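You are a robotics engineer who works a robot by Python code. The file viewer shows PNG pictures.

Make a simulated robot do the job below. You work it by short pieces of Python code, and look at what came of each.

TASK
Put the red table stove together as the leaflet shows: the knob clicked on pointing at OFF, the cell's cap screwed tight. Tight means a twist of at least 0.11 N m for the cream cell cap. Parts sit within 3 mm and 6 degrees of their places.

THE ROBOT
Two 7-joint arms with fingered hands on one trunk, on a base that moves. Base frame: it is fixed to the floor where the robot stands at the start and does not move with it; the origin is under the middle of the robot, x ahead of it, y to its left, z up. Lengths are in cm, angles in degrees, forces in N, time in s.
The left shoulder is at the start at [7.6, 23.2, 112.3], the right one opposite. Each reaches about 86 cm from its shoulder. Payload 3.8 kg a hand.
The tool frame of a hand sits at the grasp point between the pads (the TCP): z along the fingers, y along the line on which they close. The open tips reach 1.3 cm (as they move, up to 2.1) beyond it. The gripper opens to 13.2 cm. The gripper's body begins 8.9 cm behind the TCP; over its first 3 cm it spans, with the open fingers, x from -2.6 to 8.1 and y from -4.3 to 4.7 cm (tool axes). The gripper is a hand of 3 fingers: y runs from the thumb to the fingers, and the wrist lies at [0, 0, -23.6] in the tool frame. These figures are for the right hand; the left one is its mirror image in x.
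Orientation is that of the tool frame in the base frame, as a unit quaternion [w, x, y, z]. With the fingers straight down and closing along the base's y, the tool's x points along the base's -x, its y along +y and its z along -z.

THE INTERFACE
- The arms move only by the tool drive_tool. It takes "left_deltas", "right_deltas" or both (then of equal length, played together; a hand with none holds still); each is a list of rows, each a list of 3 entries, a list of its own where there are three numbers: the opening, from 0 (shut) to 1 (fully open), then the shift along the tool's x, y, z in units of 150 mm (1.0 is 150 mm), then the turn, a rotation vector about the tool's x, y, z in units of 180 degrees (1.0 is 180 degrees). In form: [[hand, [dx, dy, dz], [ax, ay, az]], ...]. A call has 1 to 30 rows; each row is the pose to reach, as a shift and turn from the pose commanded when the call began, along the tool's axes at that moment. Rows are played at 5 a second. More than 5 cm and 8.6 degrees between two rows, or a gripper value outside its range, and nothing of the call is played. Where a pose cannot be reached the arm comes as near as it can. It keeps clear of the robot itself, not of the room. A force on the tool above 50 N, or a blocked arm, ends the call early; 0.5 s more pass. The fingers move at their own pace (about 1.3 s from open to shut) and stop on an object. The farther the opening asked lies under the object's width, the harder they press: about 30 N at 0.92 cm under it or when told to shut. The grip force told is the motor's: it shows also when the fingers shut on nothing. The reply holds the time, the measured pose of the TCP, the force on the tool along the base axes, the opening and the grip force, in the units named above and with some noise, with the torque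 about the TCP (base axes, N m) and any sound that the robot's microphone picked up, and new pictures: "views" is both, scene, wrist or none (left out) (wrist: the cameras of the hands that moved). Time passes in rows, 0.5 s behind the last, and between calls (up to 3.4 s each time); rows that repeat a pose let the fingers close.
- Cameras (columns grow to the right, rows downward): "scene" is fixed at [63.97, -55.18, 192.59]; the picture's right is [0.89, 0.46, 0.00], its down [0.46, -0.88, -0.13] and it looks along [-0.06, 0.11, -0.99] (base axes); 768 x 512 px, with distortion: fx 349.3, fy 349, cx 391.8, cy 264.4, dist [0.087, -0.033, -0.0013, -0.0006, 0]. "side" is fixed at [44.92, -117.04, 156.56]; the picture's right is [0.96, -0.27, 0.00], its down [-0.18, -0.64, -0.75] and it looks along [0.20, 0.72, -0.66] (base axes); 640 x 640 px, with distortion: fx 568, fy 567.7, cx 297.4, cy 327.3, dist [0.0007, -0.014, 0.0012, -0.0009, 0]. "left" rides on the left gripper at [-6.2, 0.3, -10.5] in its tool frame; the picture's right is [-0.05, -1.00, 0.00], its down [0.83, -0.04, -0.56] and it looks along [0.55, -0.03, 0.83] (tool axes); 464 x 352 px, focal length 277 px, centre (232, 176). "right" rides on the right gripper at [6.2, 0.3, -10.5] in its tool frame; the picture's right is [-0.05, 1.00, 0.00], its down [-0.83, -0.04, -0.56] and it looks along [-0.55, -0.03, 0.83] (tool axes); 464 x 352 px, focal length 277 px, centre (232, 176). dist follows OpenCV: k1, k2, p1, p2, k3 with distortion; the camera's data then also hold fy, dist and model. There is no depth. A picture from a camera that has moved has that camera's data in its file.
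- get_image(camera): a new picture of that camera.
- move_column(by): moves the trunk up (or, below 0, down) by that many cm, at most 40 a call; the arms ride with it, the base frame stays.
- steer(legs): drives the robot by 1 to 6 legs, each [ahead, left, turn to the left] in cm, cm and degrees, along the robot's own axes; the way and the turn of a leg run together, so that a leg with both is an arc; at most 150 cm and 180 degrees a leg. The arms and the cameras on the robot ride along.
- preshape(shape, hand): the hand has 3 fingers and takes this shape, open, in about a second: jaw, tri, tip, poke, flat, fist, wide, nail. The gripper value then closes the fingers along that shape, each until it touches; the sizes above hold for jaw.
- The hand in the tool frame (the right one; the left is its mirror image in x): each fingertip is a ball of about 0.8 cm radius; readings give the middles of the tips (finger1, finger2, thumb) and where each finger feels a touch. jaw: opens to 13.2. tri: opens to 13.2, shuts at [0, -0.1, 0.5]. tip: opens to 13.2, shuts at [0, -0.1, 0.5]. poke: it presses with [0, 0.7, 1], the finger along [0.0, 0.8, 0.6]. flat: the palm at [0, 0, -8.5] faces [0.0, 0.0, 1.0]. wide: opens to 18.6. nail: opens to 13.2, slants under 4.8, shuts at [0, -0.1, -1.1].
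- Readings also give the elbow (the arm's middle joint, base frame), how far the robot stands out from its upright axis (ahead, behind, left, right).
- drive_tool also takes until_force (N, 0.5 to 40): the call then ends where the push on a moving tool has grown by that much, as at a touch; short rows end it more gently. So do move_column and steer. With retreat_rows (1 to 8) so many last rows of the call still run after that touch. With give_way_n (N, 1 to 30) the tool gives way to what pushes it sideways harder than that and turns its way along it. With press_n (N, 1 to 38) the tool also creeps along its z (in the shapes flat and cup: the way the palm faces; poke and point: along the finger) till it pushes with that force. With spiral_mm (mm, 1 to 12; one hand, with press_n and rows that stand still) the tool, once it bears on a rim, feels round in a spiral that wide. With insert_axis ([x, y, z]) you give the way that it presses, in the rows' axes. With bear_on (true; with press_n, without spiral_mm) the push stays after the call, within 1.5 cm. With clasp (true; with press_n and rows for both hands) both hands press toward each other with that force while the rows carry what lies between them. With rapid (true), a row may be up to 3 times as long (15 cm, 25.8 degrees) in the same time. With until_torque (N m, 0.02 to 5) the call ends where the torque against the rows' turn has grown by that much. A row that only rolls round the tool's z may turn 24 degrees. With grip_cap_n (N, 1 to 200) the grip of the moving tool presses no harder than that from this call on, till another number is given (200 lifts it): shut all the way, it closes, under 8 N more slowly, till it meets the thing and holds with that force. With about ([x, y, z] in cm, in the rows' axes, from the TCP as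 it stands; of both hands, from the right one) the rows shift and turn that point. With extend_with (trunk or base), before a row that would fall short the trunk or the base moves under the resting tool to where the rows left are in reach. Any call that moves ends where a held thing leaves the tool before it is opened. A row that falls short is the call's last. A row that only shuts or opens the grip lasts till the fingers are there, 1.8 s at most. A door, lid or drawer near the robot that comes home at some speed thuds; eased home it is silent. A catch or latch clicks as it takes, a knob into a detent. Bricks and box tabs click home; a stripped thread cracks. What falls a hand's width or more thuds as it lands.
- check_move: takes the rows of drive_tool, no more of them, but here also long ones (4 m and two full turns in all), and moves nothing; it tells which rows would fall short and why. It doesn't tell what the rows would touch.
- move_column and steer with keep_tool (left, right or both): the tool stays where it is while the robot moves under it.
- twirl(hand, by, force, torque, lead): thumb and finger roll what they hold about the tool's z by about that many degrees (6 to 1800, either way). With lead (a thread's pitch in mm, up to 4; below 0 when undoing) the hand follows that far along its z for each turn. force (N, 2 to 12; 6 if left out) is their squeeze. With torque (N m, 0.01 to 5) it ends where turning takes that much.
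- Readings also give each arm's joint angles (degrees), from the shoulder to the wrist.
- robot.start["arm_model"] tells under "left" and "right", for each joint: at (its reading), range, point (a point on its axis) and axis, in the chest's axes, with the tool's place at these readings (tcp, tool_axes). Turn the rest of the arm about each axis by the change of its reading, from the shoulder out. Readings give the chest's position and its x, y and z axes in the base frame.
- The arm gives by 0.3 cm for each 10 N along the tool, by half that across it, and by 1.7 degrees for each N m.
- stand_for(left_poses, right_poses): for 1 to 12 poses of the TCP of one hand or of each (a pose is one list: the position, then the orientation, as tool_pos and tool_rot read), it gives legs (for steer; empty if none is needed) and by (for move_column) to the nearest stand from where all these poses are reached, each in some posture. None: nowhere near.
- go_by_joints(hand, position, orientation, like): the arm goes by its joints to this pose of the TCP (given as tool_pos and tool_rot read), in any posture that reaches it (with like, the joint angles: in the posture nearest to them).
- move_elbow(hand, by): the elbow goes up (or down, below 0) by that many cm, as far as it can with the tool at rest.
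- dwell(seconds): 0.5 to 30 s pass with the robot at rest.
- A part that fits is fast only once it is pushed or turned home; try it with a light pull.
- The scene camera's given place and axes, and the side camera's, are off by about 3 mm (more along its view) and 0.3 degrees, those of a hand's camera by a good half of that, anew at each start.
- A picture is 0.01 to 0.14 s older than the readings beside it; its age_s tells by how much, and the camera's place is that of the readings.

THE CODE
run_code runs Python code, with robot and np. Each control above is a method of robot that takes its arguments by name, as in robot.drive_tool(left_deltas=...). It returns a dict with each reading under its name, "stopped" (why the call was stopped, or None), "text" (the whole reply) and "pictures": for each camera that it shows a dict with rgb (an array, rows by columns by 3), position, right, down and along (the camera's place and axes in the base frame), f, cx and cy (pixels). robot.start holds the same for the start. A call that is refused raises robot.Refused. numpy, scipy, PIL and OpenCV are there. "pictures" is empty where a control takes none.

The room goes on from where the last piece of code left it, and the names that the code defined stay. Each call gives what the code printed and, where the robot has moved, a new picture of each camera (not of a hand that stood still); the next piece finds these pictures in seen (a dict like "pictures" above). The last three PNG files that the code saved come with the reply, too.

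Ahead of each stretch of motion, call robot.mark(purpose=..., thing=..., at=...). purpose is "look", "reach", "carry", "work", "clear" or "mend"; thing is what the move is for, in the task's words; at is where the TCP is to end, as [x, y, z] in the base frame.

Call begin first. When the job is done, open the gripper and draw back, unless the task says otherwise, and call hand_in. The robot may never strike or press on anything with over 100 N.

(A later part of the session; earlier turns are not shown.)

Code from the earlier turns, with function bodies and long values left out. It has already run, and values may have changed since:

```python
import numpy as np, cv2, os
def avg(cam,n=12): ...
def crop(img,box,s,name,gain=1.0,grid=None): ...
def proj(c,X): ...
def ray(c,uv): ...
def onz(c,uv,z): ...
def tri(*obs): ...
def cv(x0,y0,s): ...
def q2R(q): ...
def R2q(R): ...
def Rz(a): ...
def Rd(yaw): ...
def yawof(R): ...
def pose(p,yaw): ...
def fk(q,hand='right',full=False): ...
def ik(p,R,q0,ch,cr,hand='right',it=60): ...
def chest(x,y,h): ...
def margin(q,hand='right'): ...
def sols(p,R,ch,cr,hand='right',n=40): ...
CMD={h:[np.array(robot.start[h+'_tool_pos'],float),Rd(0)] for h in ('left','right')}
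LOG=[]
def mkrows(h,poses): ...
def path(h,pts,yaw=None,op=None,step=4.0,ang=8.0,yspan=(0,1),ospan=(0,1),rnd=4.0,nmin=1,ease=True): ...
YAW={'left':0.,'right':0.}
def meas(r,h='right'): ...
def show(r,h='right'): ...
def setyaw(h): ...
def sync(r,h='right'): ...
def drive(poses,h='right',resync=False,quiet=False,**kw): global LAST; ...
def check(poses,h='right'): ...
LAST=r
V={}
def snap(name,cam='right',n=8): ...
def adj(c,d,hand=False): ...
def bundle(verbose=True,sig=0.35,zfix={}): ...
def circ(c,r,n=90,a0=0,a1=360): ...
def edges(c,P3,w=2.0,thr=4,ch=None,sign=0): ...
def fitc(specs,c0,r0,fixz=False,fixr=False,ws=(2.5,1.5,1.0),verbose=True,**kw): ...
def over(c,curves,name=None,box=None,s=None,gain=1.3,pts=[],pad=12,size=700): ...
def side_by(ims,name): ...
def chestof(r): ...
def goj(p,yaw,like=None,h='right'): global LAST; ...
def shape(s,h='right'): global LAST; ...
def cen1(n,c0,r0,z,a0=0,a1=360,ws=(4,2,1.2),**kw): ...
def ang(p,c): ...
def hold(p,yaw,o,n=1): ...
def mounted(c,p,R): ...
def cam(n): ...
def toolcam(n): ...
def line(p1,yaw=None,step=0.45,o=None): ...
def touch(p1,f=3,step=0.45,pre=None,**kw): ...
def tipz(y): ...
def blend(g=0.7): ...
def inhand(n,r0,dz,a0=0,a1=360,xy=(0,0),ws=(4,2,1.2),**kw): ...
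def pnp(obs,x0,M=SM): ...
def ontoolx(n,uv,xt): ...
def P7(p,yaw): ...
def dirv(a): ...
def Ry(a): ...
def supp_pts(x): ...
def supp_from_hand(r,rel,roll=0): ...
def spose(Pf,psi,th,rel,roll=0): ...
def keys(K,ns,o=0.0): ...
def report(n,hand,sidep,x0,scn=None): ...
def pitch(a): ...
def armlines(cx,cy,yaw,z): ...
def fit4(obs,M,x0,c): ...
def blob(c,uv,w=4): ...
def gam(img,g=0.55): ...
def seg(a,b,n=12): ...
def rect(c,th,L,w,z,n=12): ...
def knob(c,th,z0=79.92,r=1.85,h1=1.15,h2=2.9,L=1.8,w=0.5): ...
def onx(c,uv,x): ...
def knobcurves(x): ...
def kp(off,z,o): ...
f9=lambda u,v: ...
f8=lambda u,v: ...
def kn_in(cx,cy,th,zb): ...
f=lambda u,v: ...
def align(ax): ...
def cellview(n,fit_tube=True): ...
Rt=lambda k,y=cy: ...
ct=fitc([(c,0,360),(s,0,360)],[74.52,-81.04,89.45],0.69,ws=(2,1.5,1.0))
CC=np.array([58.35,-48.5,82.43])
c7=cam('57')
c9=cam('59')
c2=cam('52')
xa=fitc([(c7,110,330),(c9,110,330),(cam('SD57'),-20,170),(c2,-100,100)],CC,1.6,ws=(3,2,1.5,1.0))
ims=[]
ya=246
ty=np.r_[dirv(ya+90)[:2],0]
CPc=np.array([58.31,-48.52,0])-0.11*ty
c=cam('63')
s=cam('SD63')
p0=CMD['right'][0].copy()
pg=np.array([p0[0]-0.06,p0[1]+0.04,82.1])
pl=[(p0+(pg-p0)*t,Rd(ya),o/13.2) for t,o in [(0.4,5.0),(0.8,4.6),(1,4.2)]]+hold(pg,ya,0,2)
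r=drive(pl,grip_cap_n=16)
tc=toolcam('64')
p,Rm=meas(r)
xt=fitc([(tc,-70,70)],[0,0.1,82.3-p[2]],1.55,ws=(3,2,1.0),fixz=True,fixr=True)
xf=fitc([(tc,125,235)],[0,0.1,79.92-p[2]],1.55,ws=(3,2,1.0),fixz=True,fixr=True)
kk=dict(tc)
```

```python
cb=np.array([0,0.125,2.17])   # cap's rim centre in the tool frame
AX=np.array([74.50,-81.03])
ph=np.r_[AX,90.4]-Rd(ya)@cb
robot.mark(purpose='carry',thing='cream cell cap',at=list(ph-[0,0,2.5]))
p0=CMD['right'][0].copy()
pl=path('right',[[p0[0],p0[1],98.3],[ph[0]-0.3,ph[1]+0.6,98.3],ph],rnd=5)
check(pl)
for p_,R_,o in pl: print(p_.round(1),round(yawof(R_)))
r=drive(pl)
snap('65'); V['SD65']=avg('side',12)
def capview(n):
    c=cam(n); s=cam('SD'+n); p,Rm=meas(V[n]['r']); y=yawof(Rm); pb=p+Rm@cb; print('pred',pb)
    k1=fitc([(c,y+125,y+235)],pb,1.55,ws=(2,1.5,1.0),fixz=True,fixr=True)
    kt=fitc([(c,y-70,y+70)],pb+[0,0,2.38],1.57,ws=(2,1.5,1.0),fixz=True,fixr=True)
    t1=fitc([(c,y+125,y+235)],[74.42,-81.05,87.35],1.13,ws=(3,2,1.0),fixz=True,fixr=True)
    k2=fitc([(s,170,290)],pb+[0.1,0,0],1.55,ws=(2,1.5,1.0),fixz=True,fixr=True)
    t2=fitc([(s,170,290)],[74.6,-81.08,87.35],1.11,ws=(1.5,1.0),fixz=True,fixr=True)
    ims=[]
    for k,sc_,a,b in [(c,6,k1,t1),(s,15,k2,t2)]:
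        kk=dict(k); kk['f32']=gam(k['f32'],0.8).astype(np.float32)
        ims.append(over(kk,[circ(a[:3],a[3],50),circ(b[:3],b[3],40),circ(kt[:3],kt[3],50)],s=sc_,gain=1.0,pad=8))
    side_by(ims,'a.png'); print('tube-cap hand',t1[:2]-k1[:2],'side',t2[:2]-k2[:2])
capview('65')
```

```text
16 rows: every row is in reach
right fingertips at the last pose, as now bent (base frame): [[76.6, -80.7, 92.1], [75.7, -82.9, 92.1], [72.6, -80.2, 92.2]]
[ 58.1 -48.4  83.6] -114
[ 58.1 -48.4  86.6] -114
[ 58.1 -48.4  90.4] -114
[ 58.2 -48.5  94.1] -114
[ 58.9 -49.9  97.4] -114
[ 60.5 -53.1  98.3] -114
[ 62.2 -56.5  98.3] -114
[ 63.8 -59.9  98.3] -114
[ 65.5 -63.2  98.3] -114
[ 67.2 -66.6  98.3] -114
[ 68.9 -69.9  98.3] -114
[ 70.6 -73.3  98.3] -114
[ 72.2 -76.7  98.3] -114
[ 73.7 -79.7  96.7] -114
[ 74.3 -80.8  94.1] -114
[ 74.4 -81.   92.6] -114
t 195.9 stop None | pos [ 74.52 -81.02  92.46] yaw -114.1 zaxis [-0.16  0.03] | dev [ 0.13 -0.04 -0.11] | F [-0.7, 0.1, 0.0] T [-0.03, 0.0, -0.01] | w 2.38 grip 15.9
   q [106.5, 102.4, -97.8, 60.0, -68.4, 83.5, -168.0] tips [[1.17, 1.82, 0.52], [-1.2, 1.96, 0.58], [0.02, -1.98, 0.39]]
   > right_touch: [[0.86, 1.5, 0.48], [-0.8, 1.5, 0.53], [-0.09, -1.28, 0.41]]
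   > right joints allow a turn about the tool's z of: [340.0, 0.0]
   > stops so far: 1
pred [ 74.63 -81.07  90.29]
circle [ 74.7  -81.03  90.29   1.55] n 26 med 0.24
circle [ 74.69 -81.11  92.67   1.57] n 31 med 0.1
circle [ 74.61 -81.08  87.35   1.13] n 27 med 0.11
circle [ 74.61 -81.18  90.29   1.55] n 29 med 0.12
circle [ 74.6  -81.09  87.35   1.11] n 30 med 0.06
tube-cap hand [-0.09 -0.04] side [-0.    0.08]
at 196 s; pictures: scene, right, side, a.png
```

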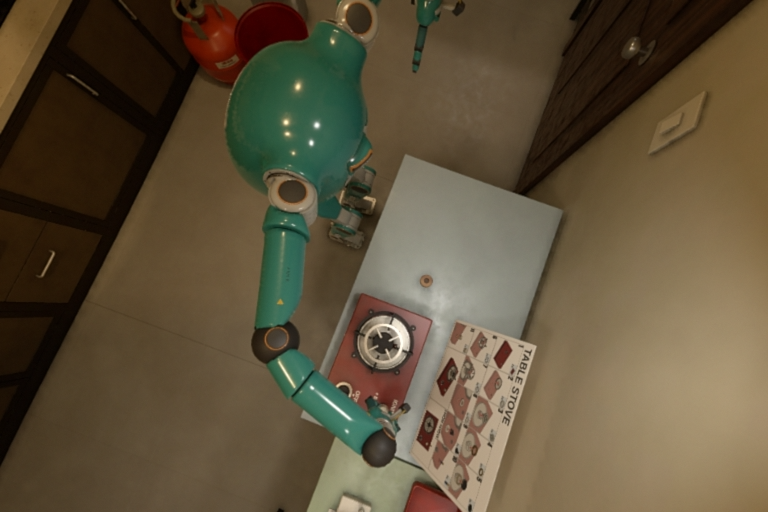

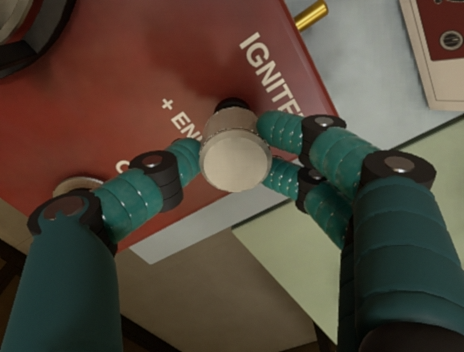

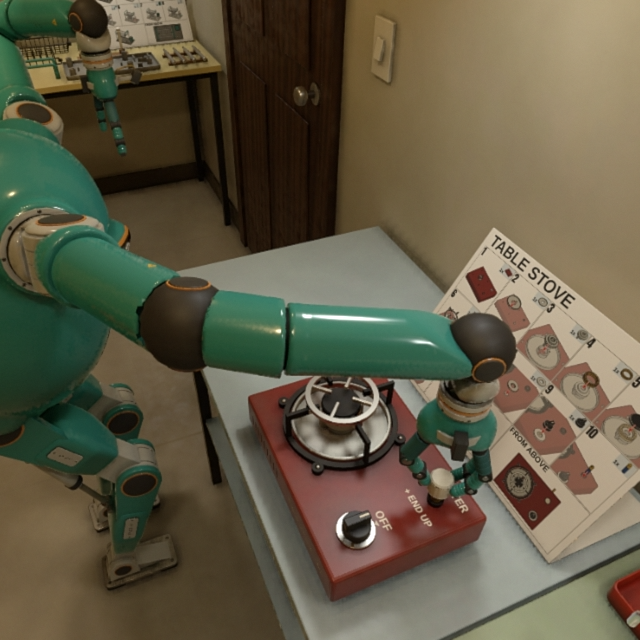

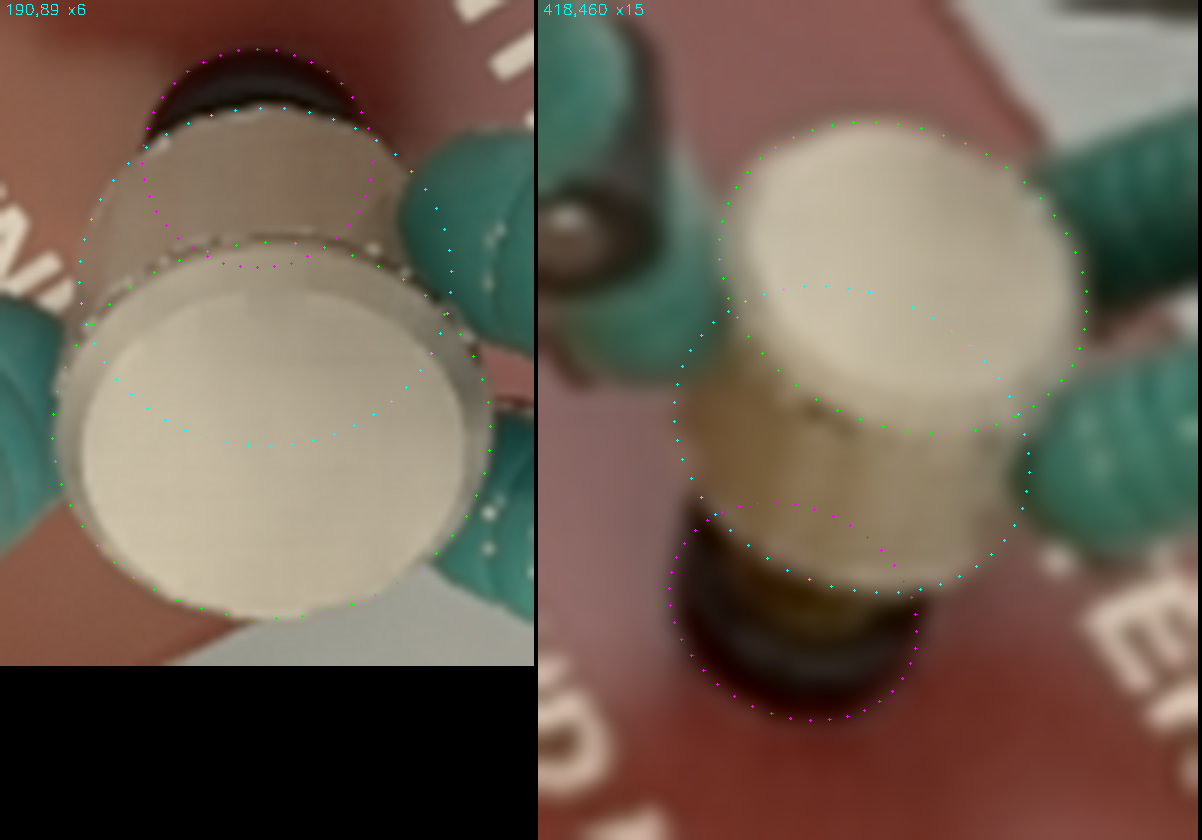

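```python
p0=CMD['right'][0].copy(); p1=p0+[-0.05,0.02,0]
pre=[(p1+[0,0,-0.45],Rd(ya),0)]
r=touch(np.r_[p1[:2],89.3],f=3,step=0.4,pre=pre)
snap('66'); V['SD66']=avg('side',12)
side_by([crop(gam(V['66']['f32'],0.8),(185,90,285,200),6,'t.png',grid=10),crop(gam(V['SD66']['f32'],0.8),(412,465,462,520),13,'t.png',grid=10)],'a.png')
print(r['text'])
```

```text
t 198.3 stop stopped in row 9 (right hand): the force on the tool changed by as much as was asked; the commanded pose now lies on the row's line, as far along as the tool got | pos [ 74.38 -81.    89.91] yaw -114.1 zaxis [-0.16  0.03] | dev [ 0.04 -0.04  0.61] | F [-0.9, -0.2, 0.7] T [-0.01, -0.04, -0.02] | w 2.39 grip 16.2
   q [103.0, 102.2, -98.5, 61.4, -66.7, 79.2, -167.8] tips [[1.17, 1.82, 0.52], [-1.2, 1.96, 0.58], [0.02, -1.98, 0.39]]
   > right_touch: [[0.88, 1.55, 0.51], [-0.8, 1.56, 0.46], [-0.15, -1.4, 0.4]]
   > right joints allow a turn about the tool's z of: [340.0, 0.0]
   > stops so far: 1
   > stopped in row 9 (right hand): the force on the tool changed by as much as was asked; the commanded pose now lies on the row's line, as far along as the tool got
time_s: 198.3
left_tool_pos: [38.98, 11.52, 104.94]
left_tool_rot: [0.0, -0.084, 0.997, -0.001]
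left_contact_force: [-0.6, -0.5, -0.3]
left_wrist_torque: [-0.01, 0.0, -0.04]
left_width: 13.19
left_finger_force: 0.0
left_shape: jaw
left_fingertips: [[-1.14, 7.35, 0.56], [1.29, 7.41, 0.5], [-0.01, -7.53, 0.38]]
left_joint angles: [94.3, 121.9, -31.8, 143.7, -43.9, 95.5, -33.6]
left_elbow: [17.7, 31.59, 123.97]
right_tool_pos: [74.38, -81.0, 89.91]
right_tool_rot: [-0.001, 0.839, 0.544, -0.001]
right_contact_force: [-0.9, -0.2, 0.7]
right_wrist_torque: [-0.01, -0.04, -0.02]
right_width: 2.39
right_finger_force: 16.2
right_shape: jaw
right_fingertips: [[1.17, 1.82, 0.52], [-1.2, 1.96, 0.58], [0.02, -1.98, 0.39]]
right_touch: [[0.88, 1.55, 0.51], [-0.8, 1.56, 0.46], [-0.15, -1.4, 0.4]]
right_joint angles: [103.0, 102.2, -98.5, 61.4, -66.7, 79.2, -167.8]
right_elbow: [46.39, -72.08, 118.4]
right joints allow a turn about the tool's z of: [340.0, 0.0]
trunk travel left (down, up): [-40.2, 7.9]
robot x, y, heading: [20.39, -21.93, 9.3]
stands out: [49.7, 28.0, 60.8, 72.1]
chest position: [23.49, -21.54, 110.39]
chest axes: [[0.9043, 0.1508, -0.3994], [-0.1646, 0.9864, -0.0001], [0.394, 0.0658, 0.9168]]
stops so far: 1
stopped in row 9 (right hand): the force on the tool changed by as much as was asked; the commanded pose now lies on the row's line, as far along as the tool got
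at 198 s; pictures: scene, right, side, t.png, a.png
```

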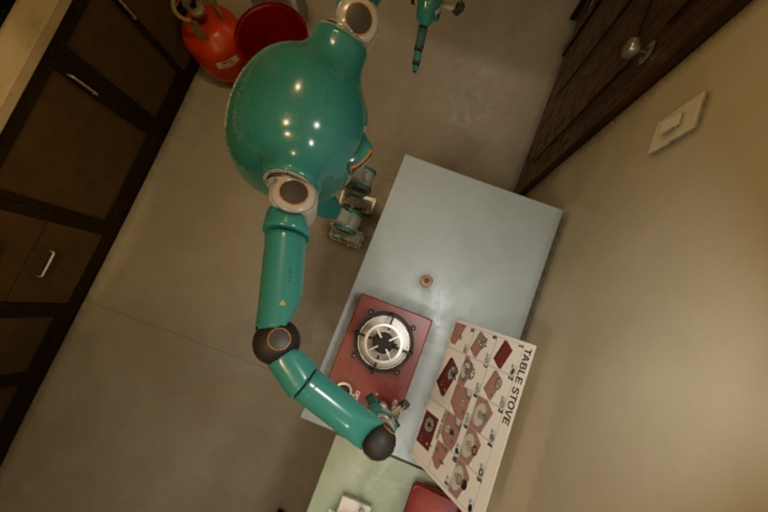

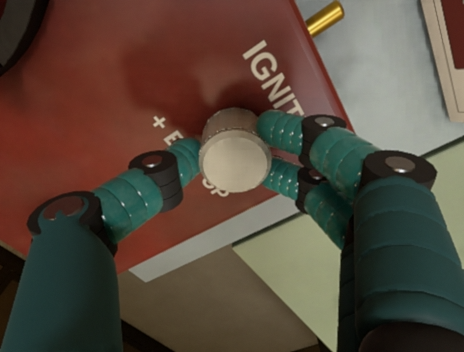

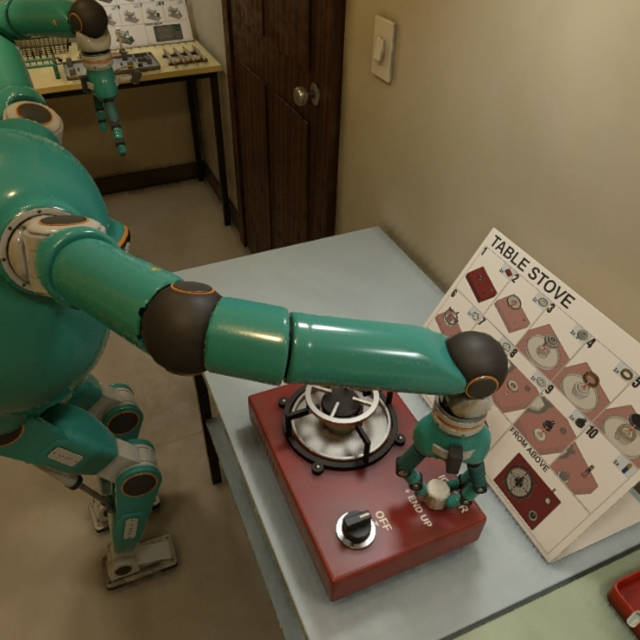

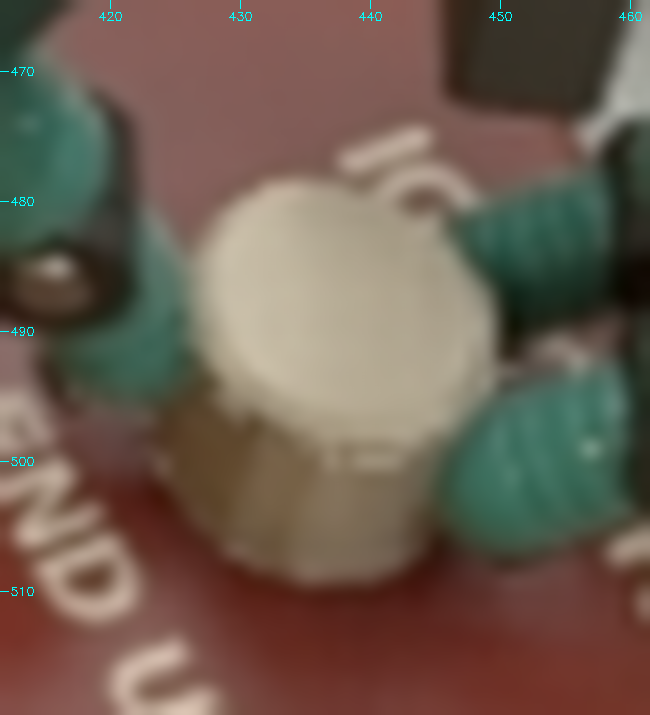

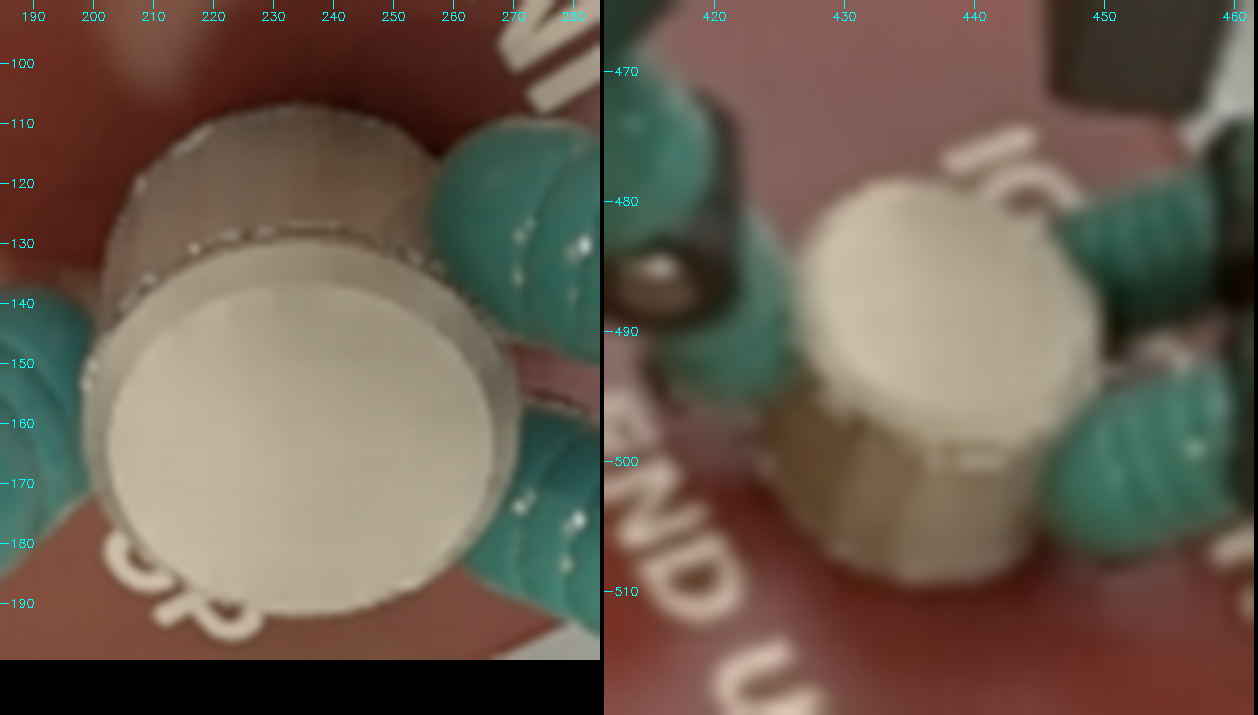

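```python
robot.mark(purpose='work',thing='cream cell cap',at=[74.5,-81.0,89.6])
def screw(steps,tq,press=4,**kw):
    global LAST
    a=np.cumsum(steps); rows=[[0.0,[0,0,0],[0,0,float(x)/180]] for x in a]
    k=dict(right_deltas=rows,about=[0,0.125,0],**kw)
    if press: k['press_n']=press
    if tq: k['until_torque']=tq
    r=robot.drive_tool(**k); LAST=r; LOG.append(r)
    pm,Rm=meas(r); y=yawof(Rm); YAW['right']=y+360*round((YAW['right']-a[-1]/2-y)/360); CMD['right']=[pm,Rd(y)]
    show(r,'right'); print('yaw',YAW['right'])
    return r
r=screw([4,6]+[8.4]*28,0.09)
snap('67'); V['SD67']=avg('side',12)
side_by([crop(gam(V['67']['f32'],0.8),(185,90,285,200),6,'t.png',grid=10),crop(gam(V['SD67']['f32'],0.8),(412,465,462,520),13,'t.png',grid=10)],'a.png')
```

```text
t 204.9 stop None | pos [ 74.52 -81.29  89.66] yaw 0.3 zaxis [ 0.   -0.11] | dev [0. 0. 0.] | F [1.9, -3.2, 1.7] T [-0.01, 0.0, 0.01] | w 2.39 grip 16.1
   q [97.2, 101.9, -91.9, 60.5, -67.4, 79.8, 77.4] tips [[1.17, 1.82, 0.52], [-1.15, 1.86, 0.45], [0.02, -1.98, 0.39]]
   > right_touch: [[0.84, 1.4, 0.56], [-0.78, 1.46, 0.5], [0.0, -1.43, 0.31]]
   > right joints allow a turn about the tool's z of: [90.0, -250.0]
   > stops so far: 1
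yaw 0.3437733019918863
at 205 s; pictures: scene, right, side, t.png, a.png
```

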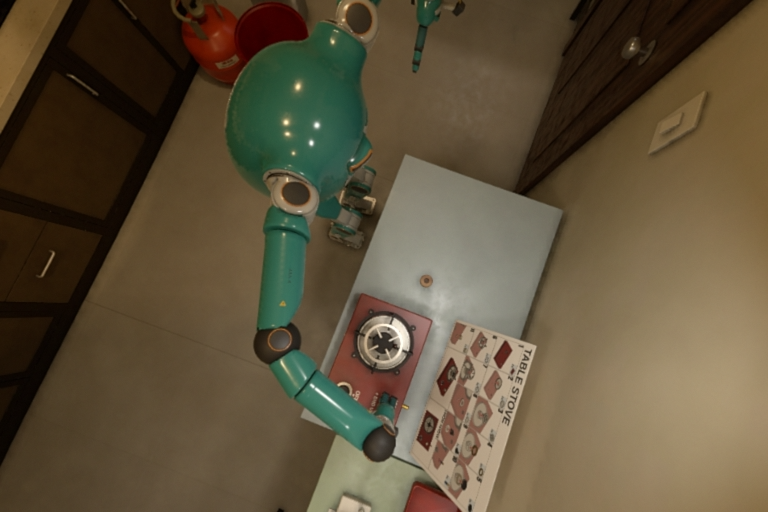

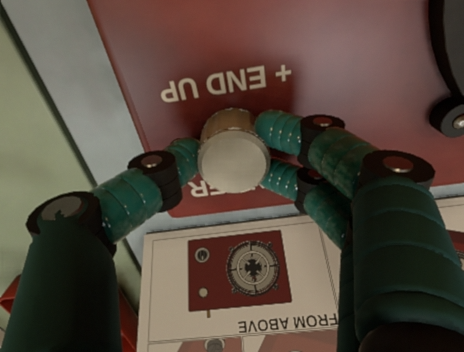

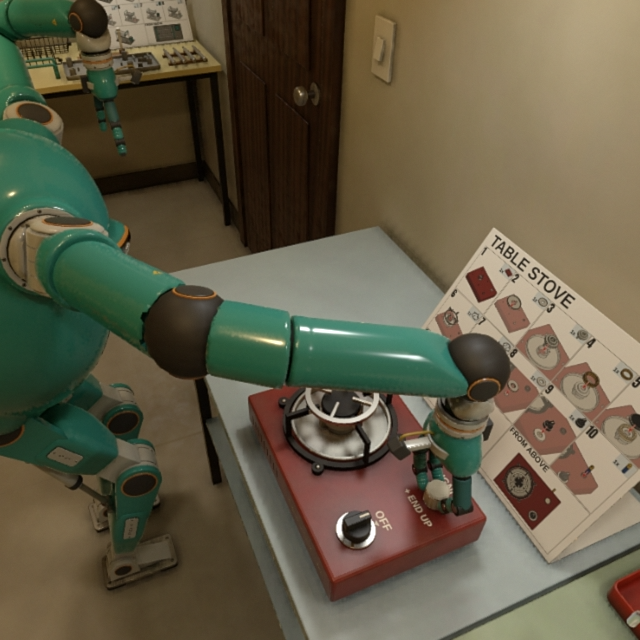

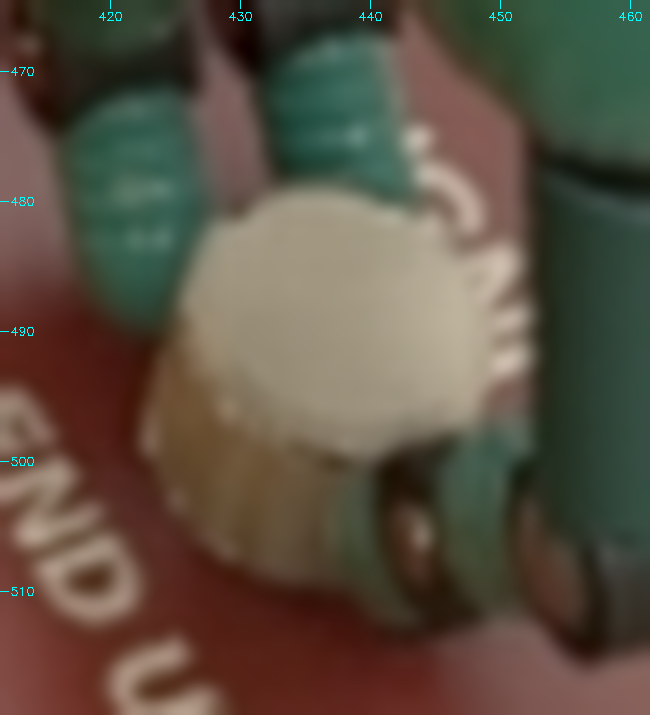

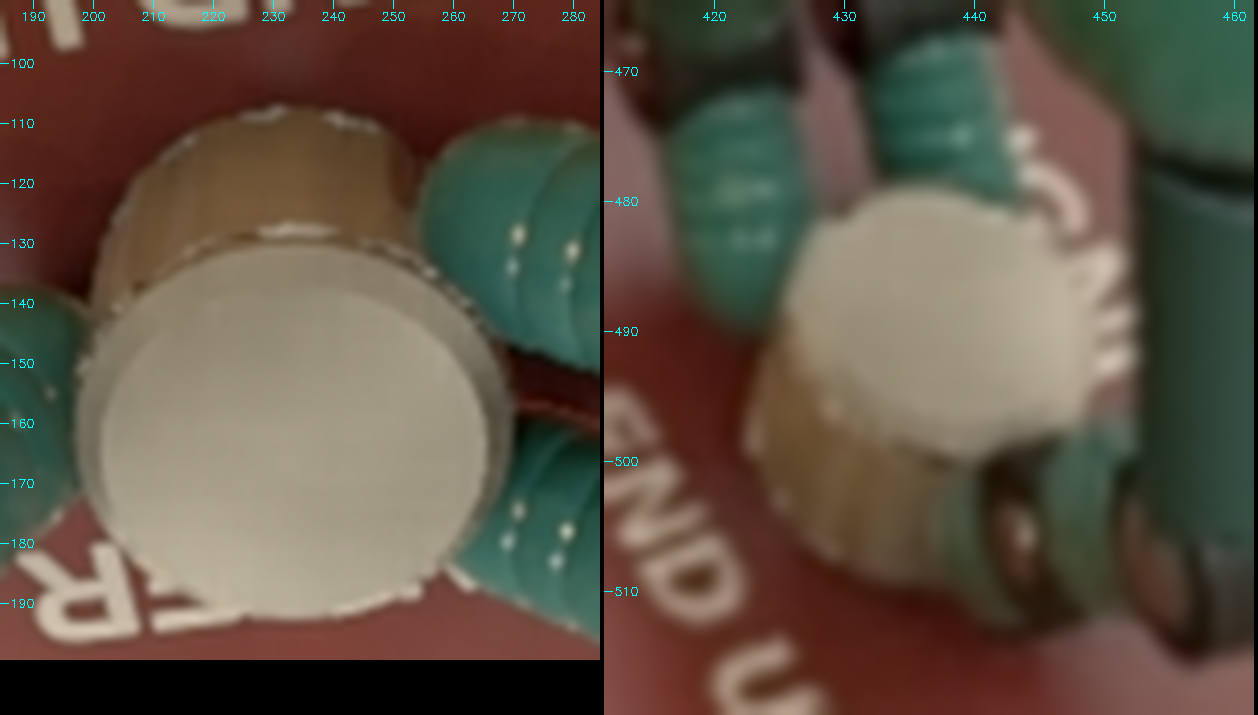

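```python
r=screw([4.5]*19,0.12)
print([l for l in r['text'].split('\n') if 'heard' in l or 'torque' in l])
```

```text
t 209.0 stop None | pos [ 74.31 -81.1   89.87] yaw -84.9 zaxis [ 0.01 -0.16] | dev [0. 0. 0.] | F [0.2, -1.0, 3.9] T [0.04, -0.06, -0.02] | w 2.38 grip 16.3
   q [95.6, 102.3, -90.0, 61.5, -67.8, 79.8, 163.1] tips [[1.17, 1.82, 0.52], [-1.21, 1.92, 0.48], [0.01, -1.9, 0.42]]
   > right_touch: [[0.78, 1.52, 0.48], [-0.85, 1.49, 0.48], [-0.02, -1.32, 0.4]]
   > right joints allow a turn about the tool's z of: [10.0, -330.0]
   > stops so far: 1
yaw -84.89419351029603
['left_wrist_torque: [0.03, -0.03, 0.0]', 'right_wrist_torque: [0.04, -0.06, -0.02]']
at 209 s; pictures: scene, right, side
```

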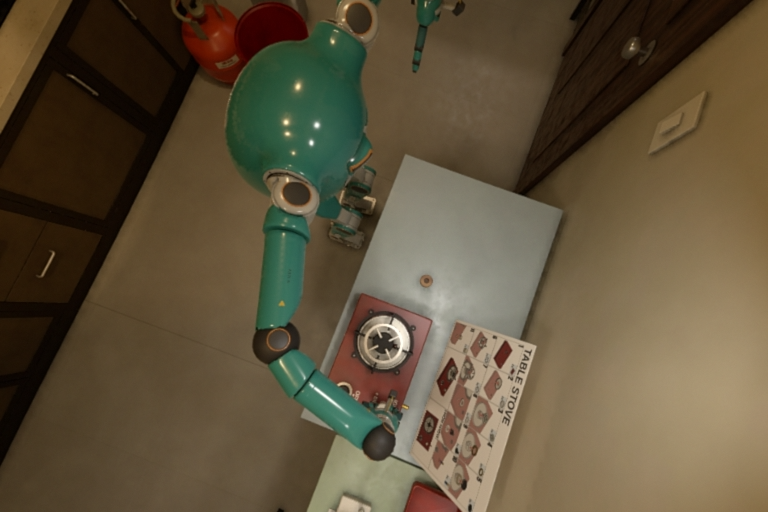

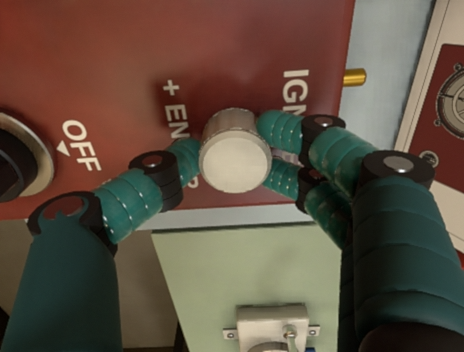

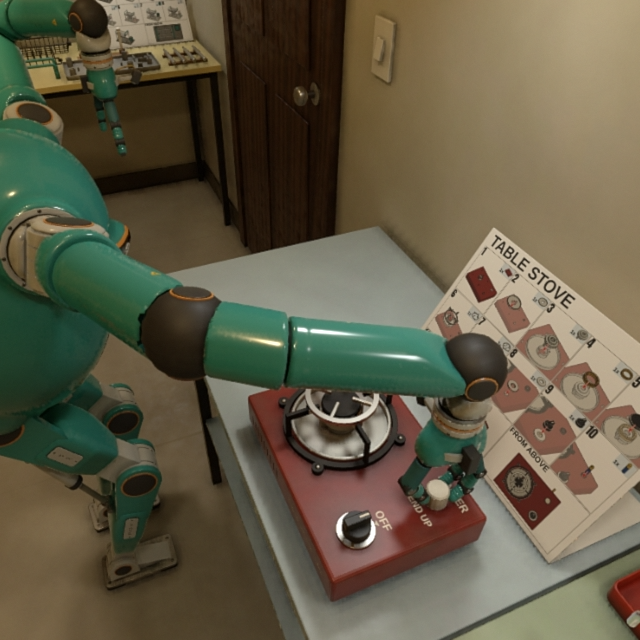

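```python
snap('68'); V['SD68']=avg('side',16)
ims=[]
for n in ['66','67','68']:
    s=cam('SD'+n)
    kt=fitc([(s,-10,140)],[74.62,-81.1,90.15],1.55,ws=(2,1.5,1.0),fixz=True,fixr=True)
    kb=fitc([(s,165,250)],[74.62,-81.1,87.7],1.55,ws=(2,1.5,1.0),fixz=True,fixr=True)
    print(n,proj(s,kt[:3]),proj(s,kb[:3]))
    kk=dict(s); kk['f32']=gam(s['f32'],0.8).astype(np.float32)
    ims.append(over(kk,[circ([74.62,-81.1,90.15],1.55,50),circ([74.62,-81.1,87.7],1.55,50)],box=(418,473,455,515),s=13,gain=1.0))
side_by(ims,'a.png')
print(proj(s,[[74.62,-81.1,90.15],[74.62,-81.1,89.15]]))
ims=[]
for n in ['64','66','67','68']:
    tc=toolcam(n)
    x=fitc([(tc,-70,70)],[0,0.1,0.2],1.57,ws=(2,1.5,1.0),fixz=True,fixr=True); x2=fitc([(tc,0,360)],[0,0.1,0.4],1.33,ws=(2,1.5,1.0),fixr=True)
    ims.append(crop(gam(V[n]['f32'],0.8),(195,100,275,200),5,'t.png'))
side_by(ims,'b.png')
```

```text
circle [ 74.6  -81.07  90.15   1.55] n 34 med 0.23
circle [ 74.56 -81.13  87.7    1.55] n 21 med 0.13
66 [[438.32 489.08]] [[435.22 499.62]]
circle [ 74.57 -81.15  90.15   1.55] n 33 med 0.14
circle [ 74.49 -81.14  87.7    1.55] n 21 med 0.1
67 [[438.35 489.62]] [[434.79 499.78]]
circle [ 74.56 -81.16  90.15   1.55] n 37 med 0.13
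circle [ 74.42 -81.13  87.7    1.55] n 15 med 0.18
68 [[438.28 489.7 ]] [[434.33 499.85]]
[[438.53 489.23]
 [437.3  493.39]]
circle [-0.03  0.13  0.2   1.57] n 24 med 0.32
circle [-0.08  0.18  0.6   1.33] n 69 med 0.12
circle [0.05 0.19 0.2  1.57] n 31 med 0.11
circle [-0.1   0.19  0.66  1.33] n 79 med 0.11
circle [0.09 0.13 0.2  1.57] n 28 med 0.1
circle [-0.11  0.14  0.71  1.33] n 61 med 0.12
circle [0.09 0.19 0.2  1.57] n 35 med 0.13
circle [-0.15  0.2   0.8   1.33] n 80 med 0.19
at 209 s; pictures: a.png, t.png, b.png
```

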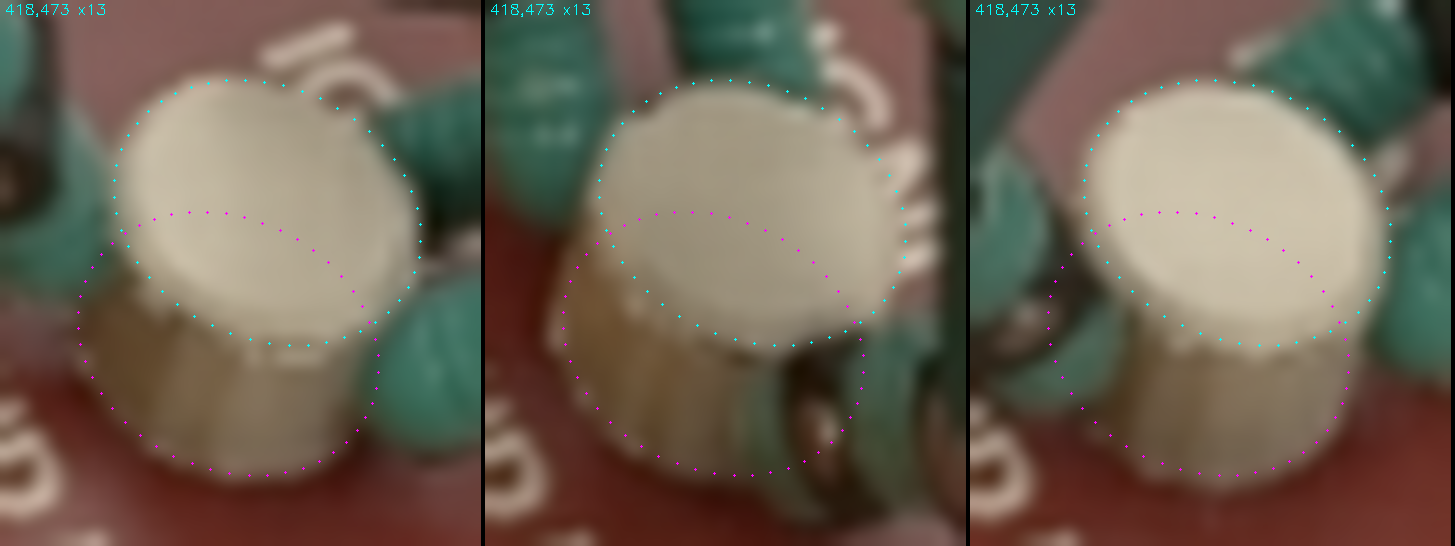

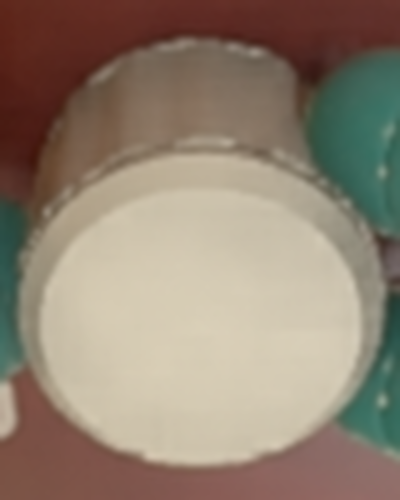

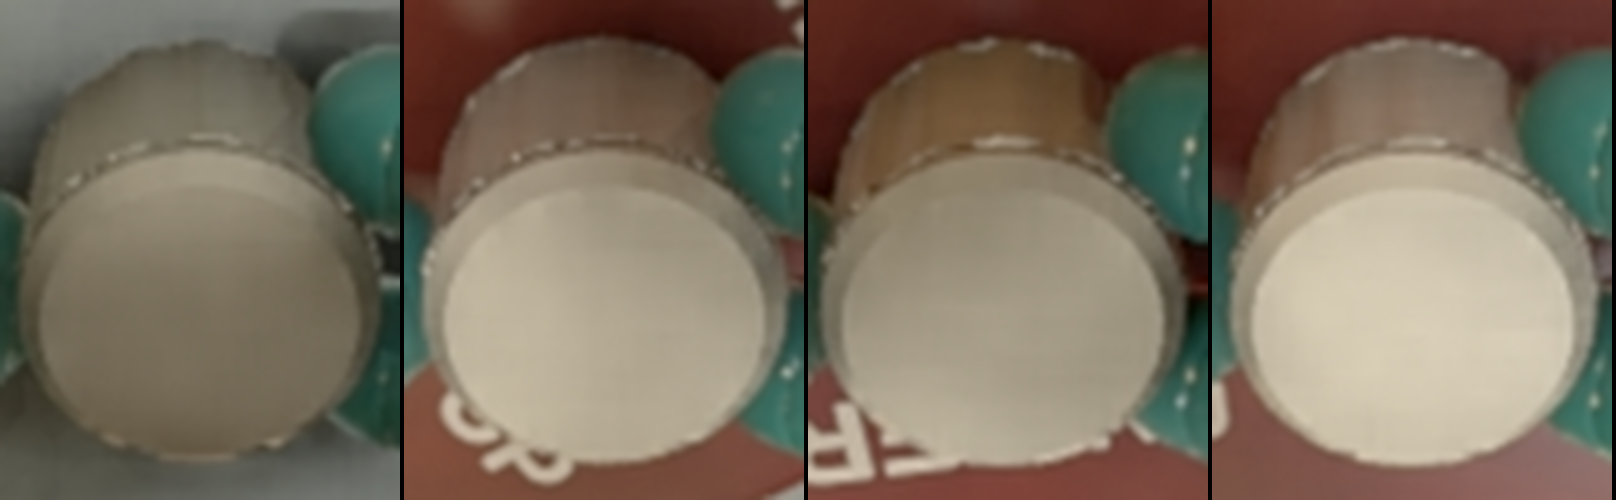

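```python
o=4.6/13.2; up=-0.12/15
rows=[[o,[0,0,0],[0,0,0]]]
a=np.cumsum([12]+[23.9]*11+[12])
rows+=[[o,[0,0,0],[0,0,-float(x)/180]] for x in a]
rows+=[[0.0,[0,0,up],[0,0,-float(a[-1])/180]]]*2
try:
    r=robot.drive_tool(right_deltas=rows,about=[0,0.125,0],grip_cap_n=16)
    LAST=r; LOG.append(r); pm,Rm=meas(r); y=yawof(Rm); YAW['right']=y+360*round((YAW['right']+a[-1]-y)/360); CMD['right']=[pm,Rd(y)]; show(r,'right')
    snap('69'); V['SD69']=avg('side',12)
    side_by([crop(gam(V['69']['f32'],0.8),(185,90,285,200),6,'t.png',grid=10),crop(gam(V['SD69']['f32'],0.8),(412,465,462,520),13,'t.png',grid=10)],'a.png')
except robot.Refused as e: print('refused',e)
```

```text
t 213.9 stop None | pos [ 74.36 -80.98  89.6 ] yaw -158.2 zaxis [ 0.02 -0.11] | dev [0. 0. 0.] | F [0.2, -1.1, 0.6] T [-0.01, 0.0, -0.02] | w 2.39 grip 2.9
   q [91.2, 102.7, -83.6, 62.0, -69.0, 80.8, -122.9] tips [[1.15, 2.09, 0.67], [-1.26, 2.06, 0.6], [-0.03, -2.22, 0.43]]
   > right_touch: [[0.75, 1.62, 0.57], [-0.9, 1.53, 0.62], [0.04, -1.35, 0.41]]
   > right joints allow a turn about the tool's z of: [290.0, -50.0]
   > stops so far: 1
at 214 s; pictures: scene, right, side, t.png, a.png
```

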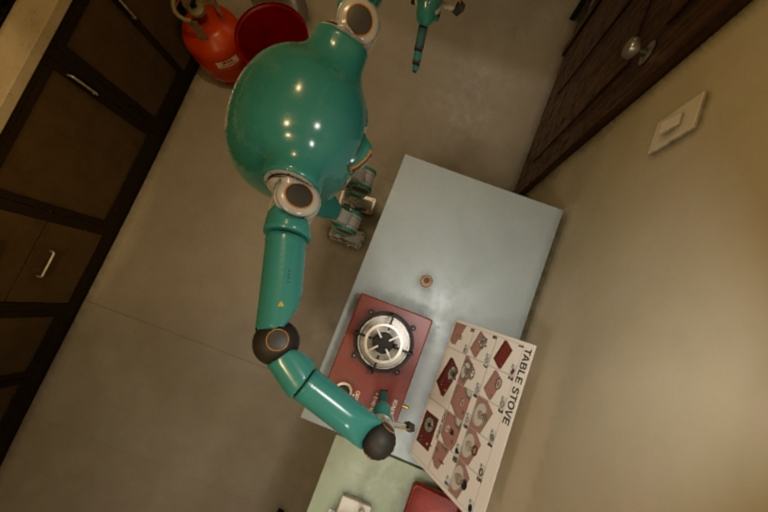

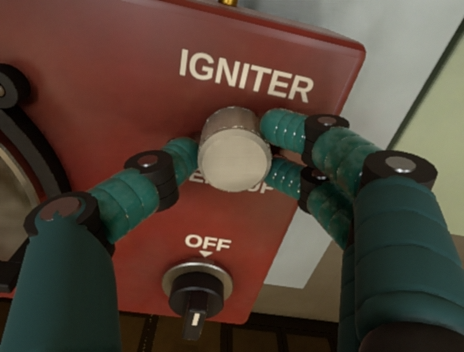

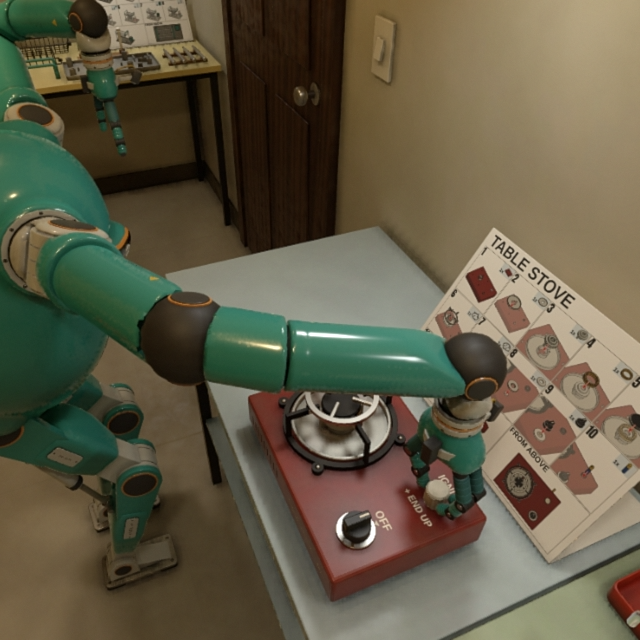

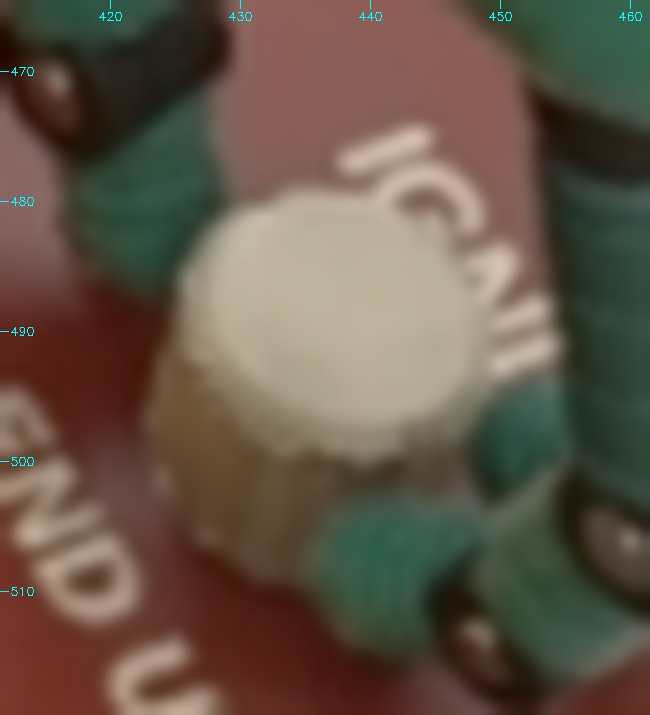

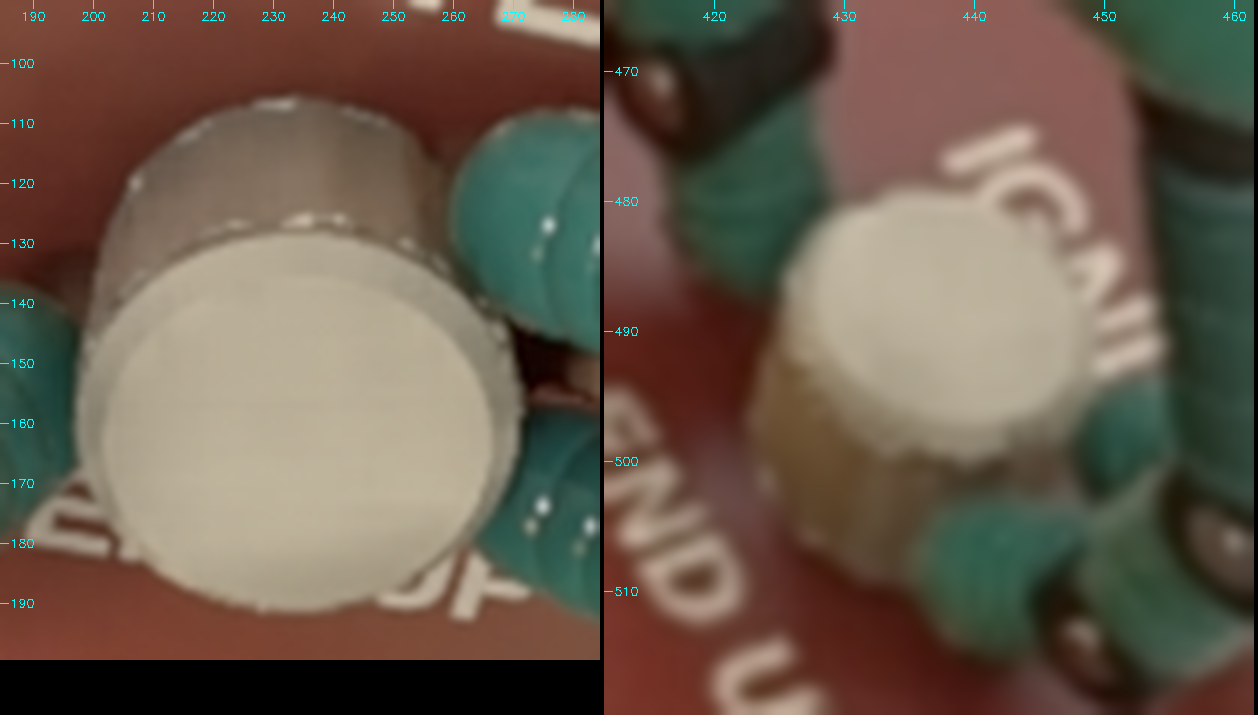

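```python
r=screw([1,3]+[5]*28,0.11,press=3)
print([l for l in r['text'].split('\n') if 'heard' in l or 'torque' in l])
snap('70'); V['SD70']=avg('side',16)
s=cam('SD70'); kt=fitc([(s,-10,140)],[74.62,-81.1,90.15],1.55,ws=(2,1.5,1.0),fixz=True,fixr=True); print(proj(s,kt[:3]))
side_by([crop(gam(V['70']['f32'],0.8),(185,90,285,200),6,'t.png',grid=10),crop(gam(V['SD70']['f32'],0.8),(412,465,462,520),13,'t.png',grid=10)],'a.png')
```

```text
t 220.3 stop None | pos [ 74.68 -81.14  89.46] yaw 58.2 zaxis [0.04 0.16] | dev [0. 0. 0.] | F [2.6, -1.5, 2.9] T [0.02, -0.02, 0.03] | w 2.32 grip 16.1
   q [88.4, 101.8, -80.4, 60.5, -69.3, 81.3, 20.1] tips [[1.19, 1.93, 0.46], [-1.21, 1.86, 0.48], [-0.08, -2.0, 0.43]]
   > right_touch: [[0.81, 1.48, 0.52], [-0.86, 1.44, 0.51], [0.09, -1.38, 0.4]]
   > right joints allow a turn about the tool's z of: [150.0, -190.0]
   > stops so far: 1
yaw 58.153666602044865
['left_wrist_torque: [0.01, 0.01, 0.01]', 'right_wrist_torque: [0.02, -0.02, 0.03]']
circle [ 74.54 -81.18  90.15   1.55] n 22 med 0.16
[[438.28 489.9 ]]
at 220 s; pictures: scene, right, side, t.png, a.png
```

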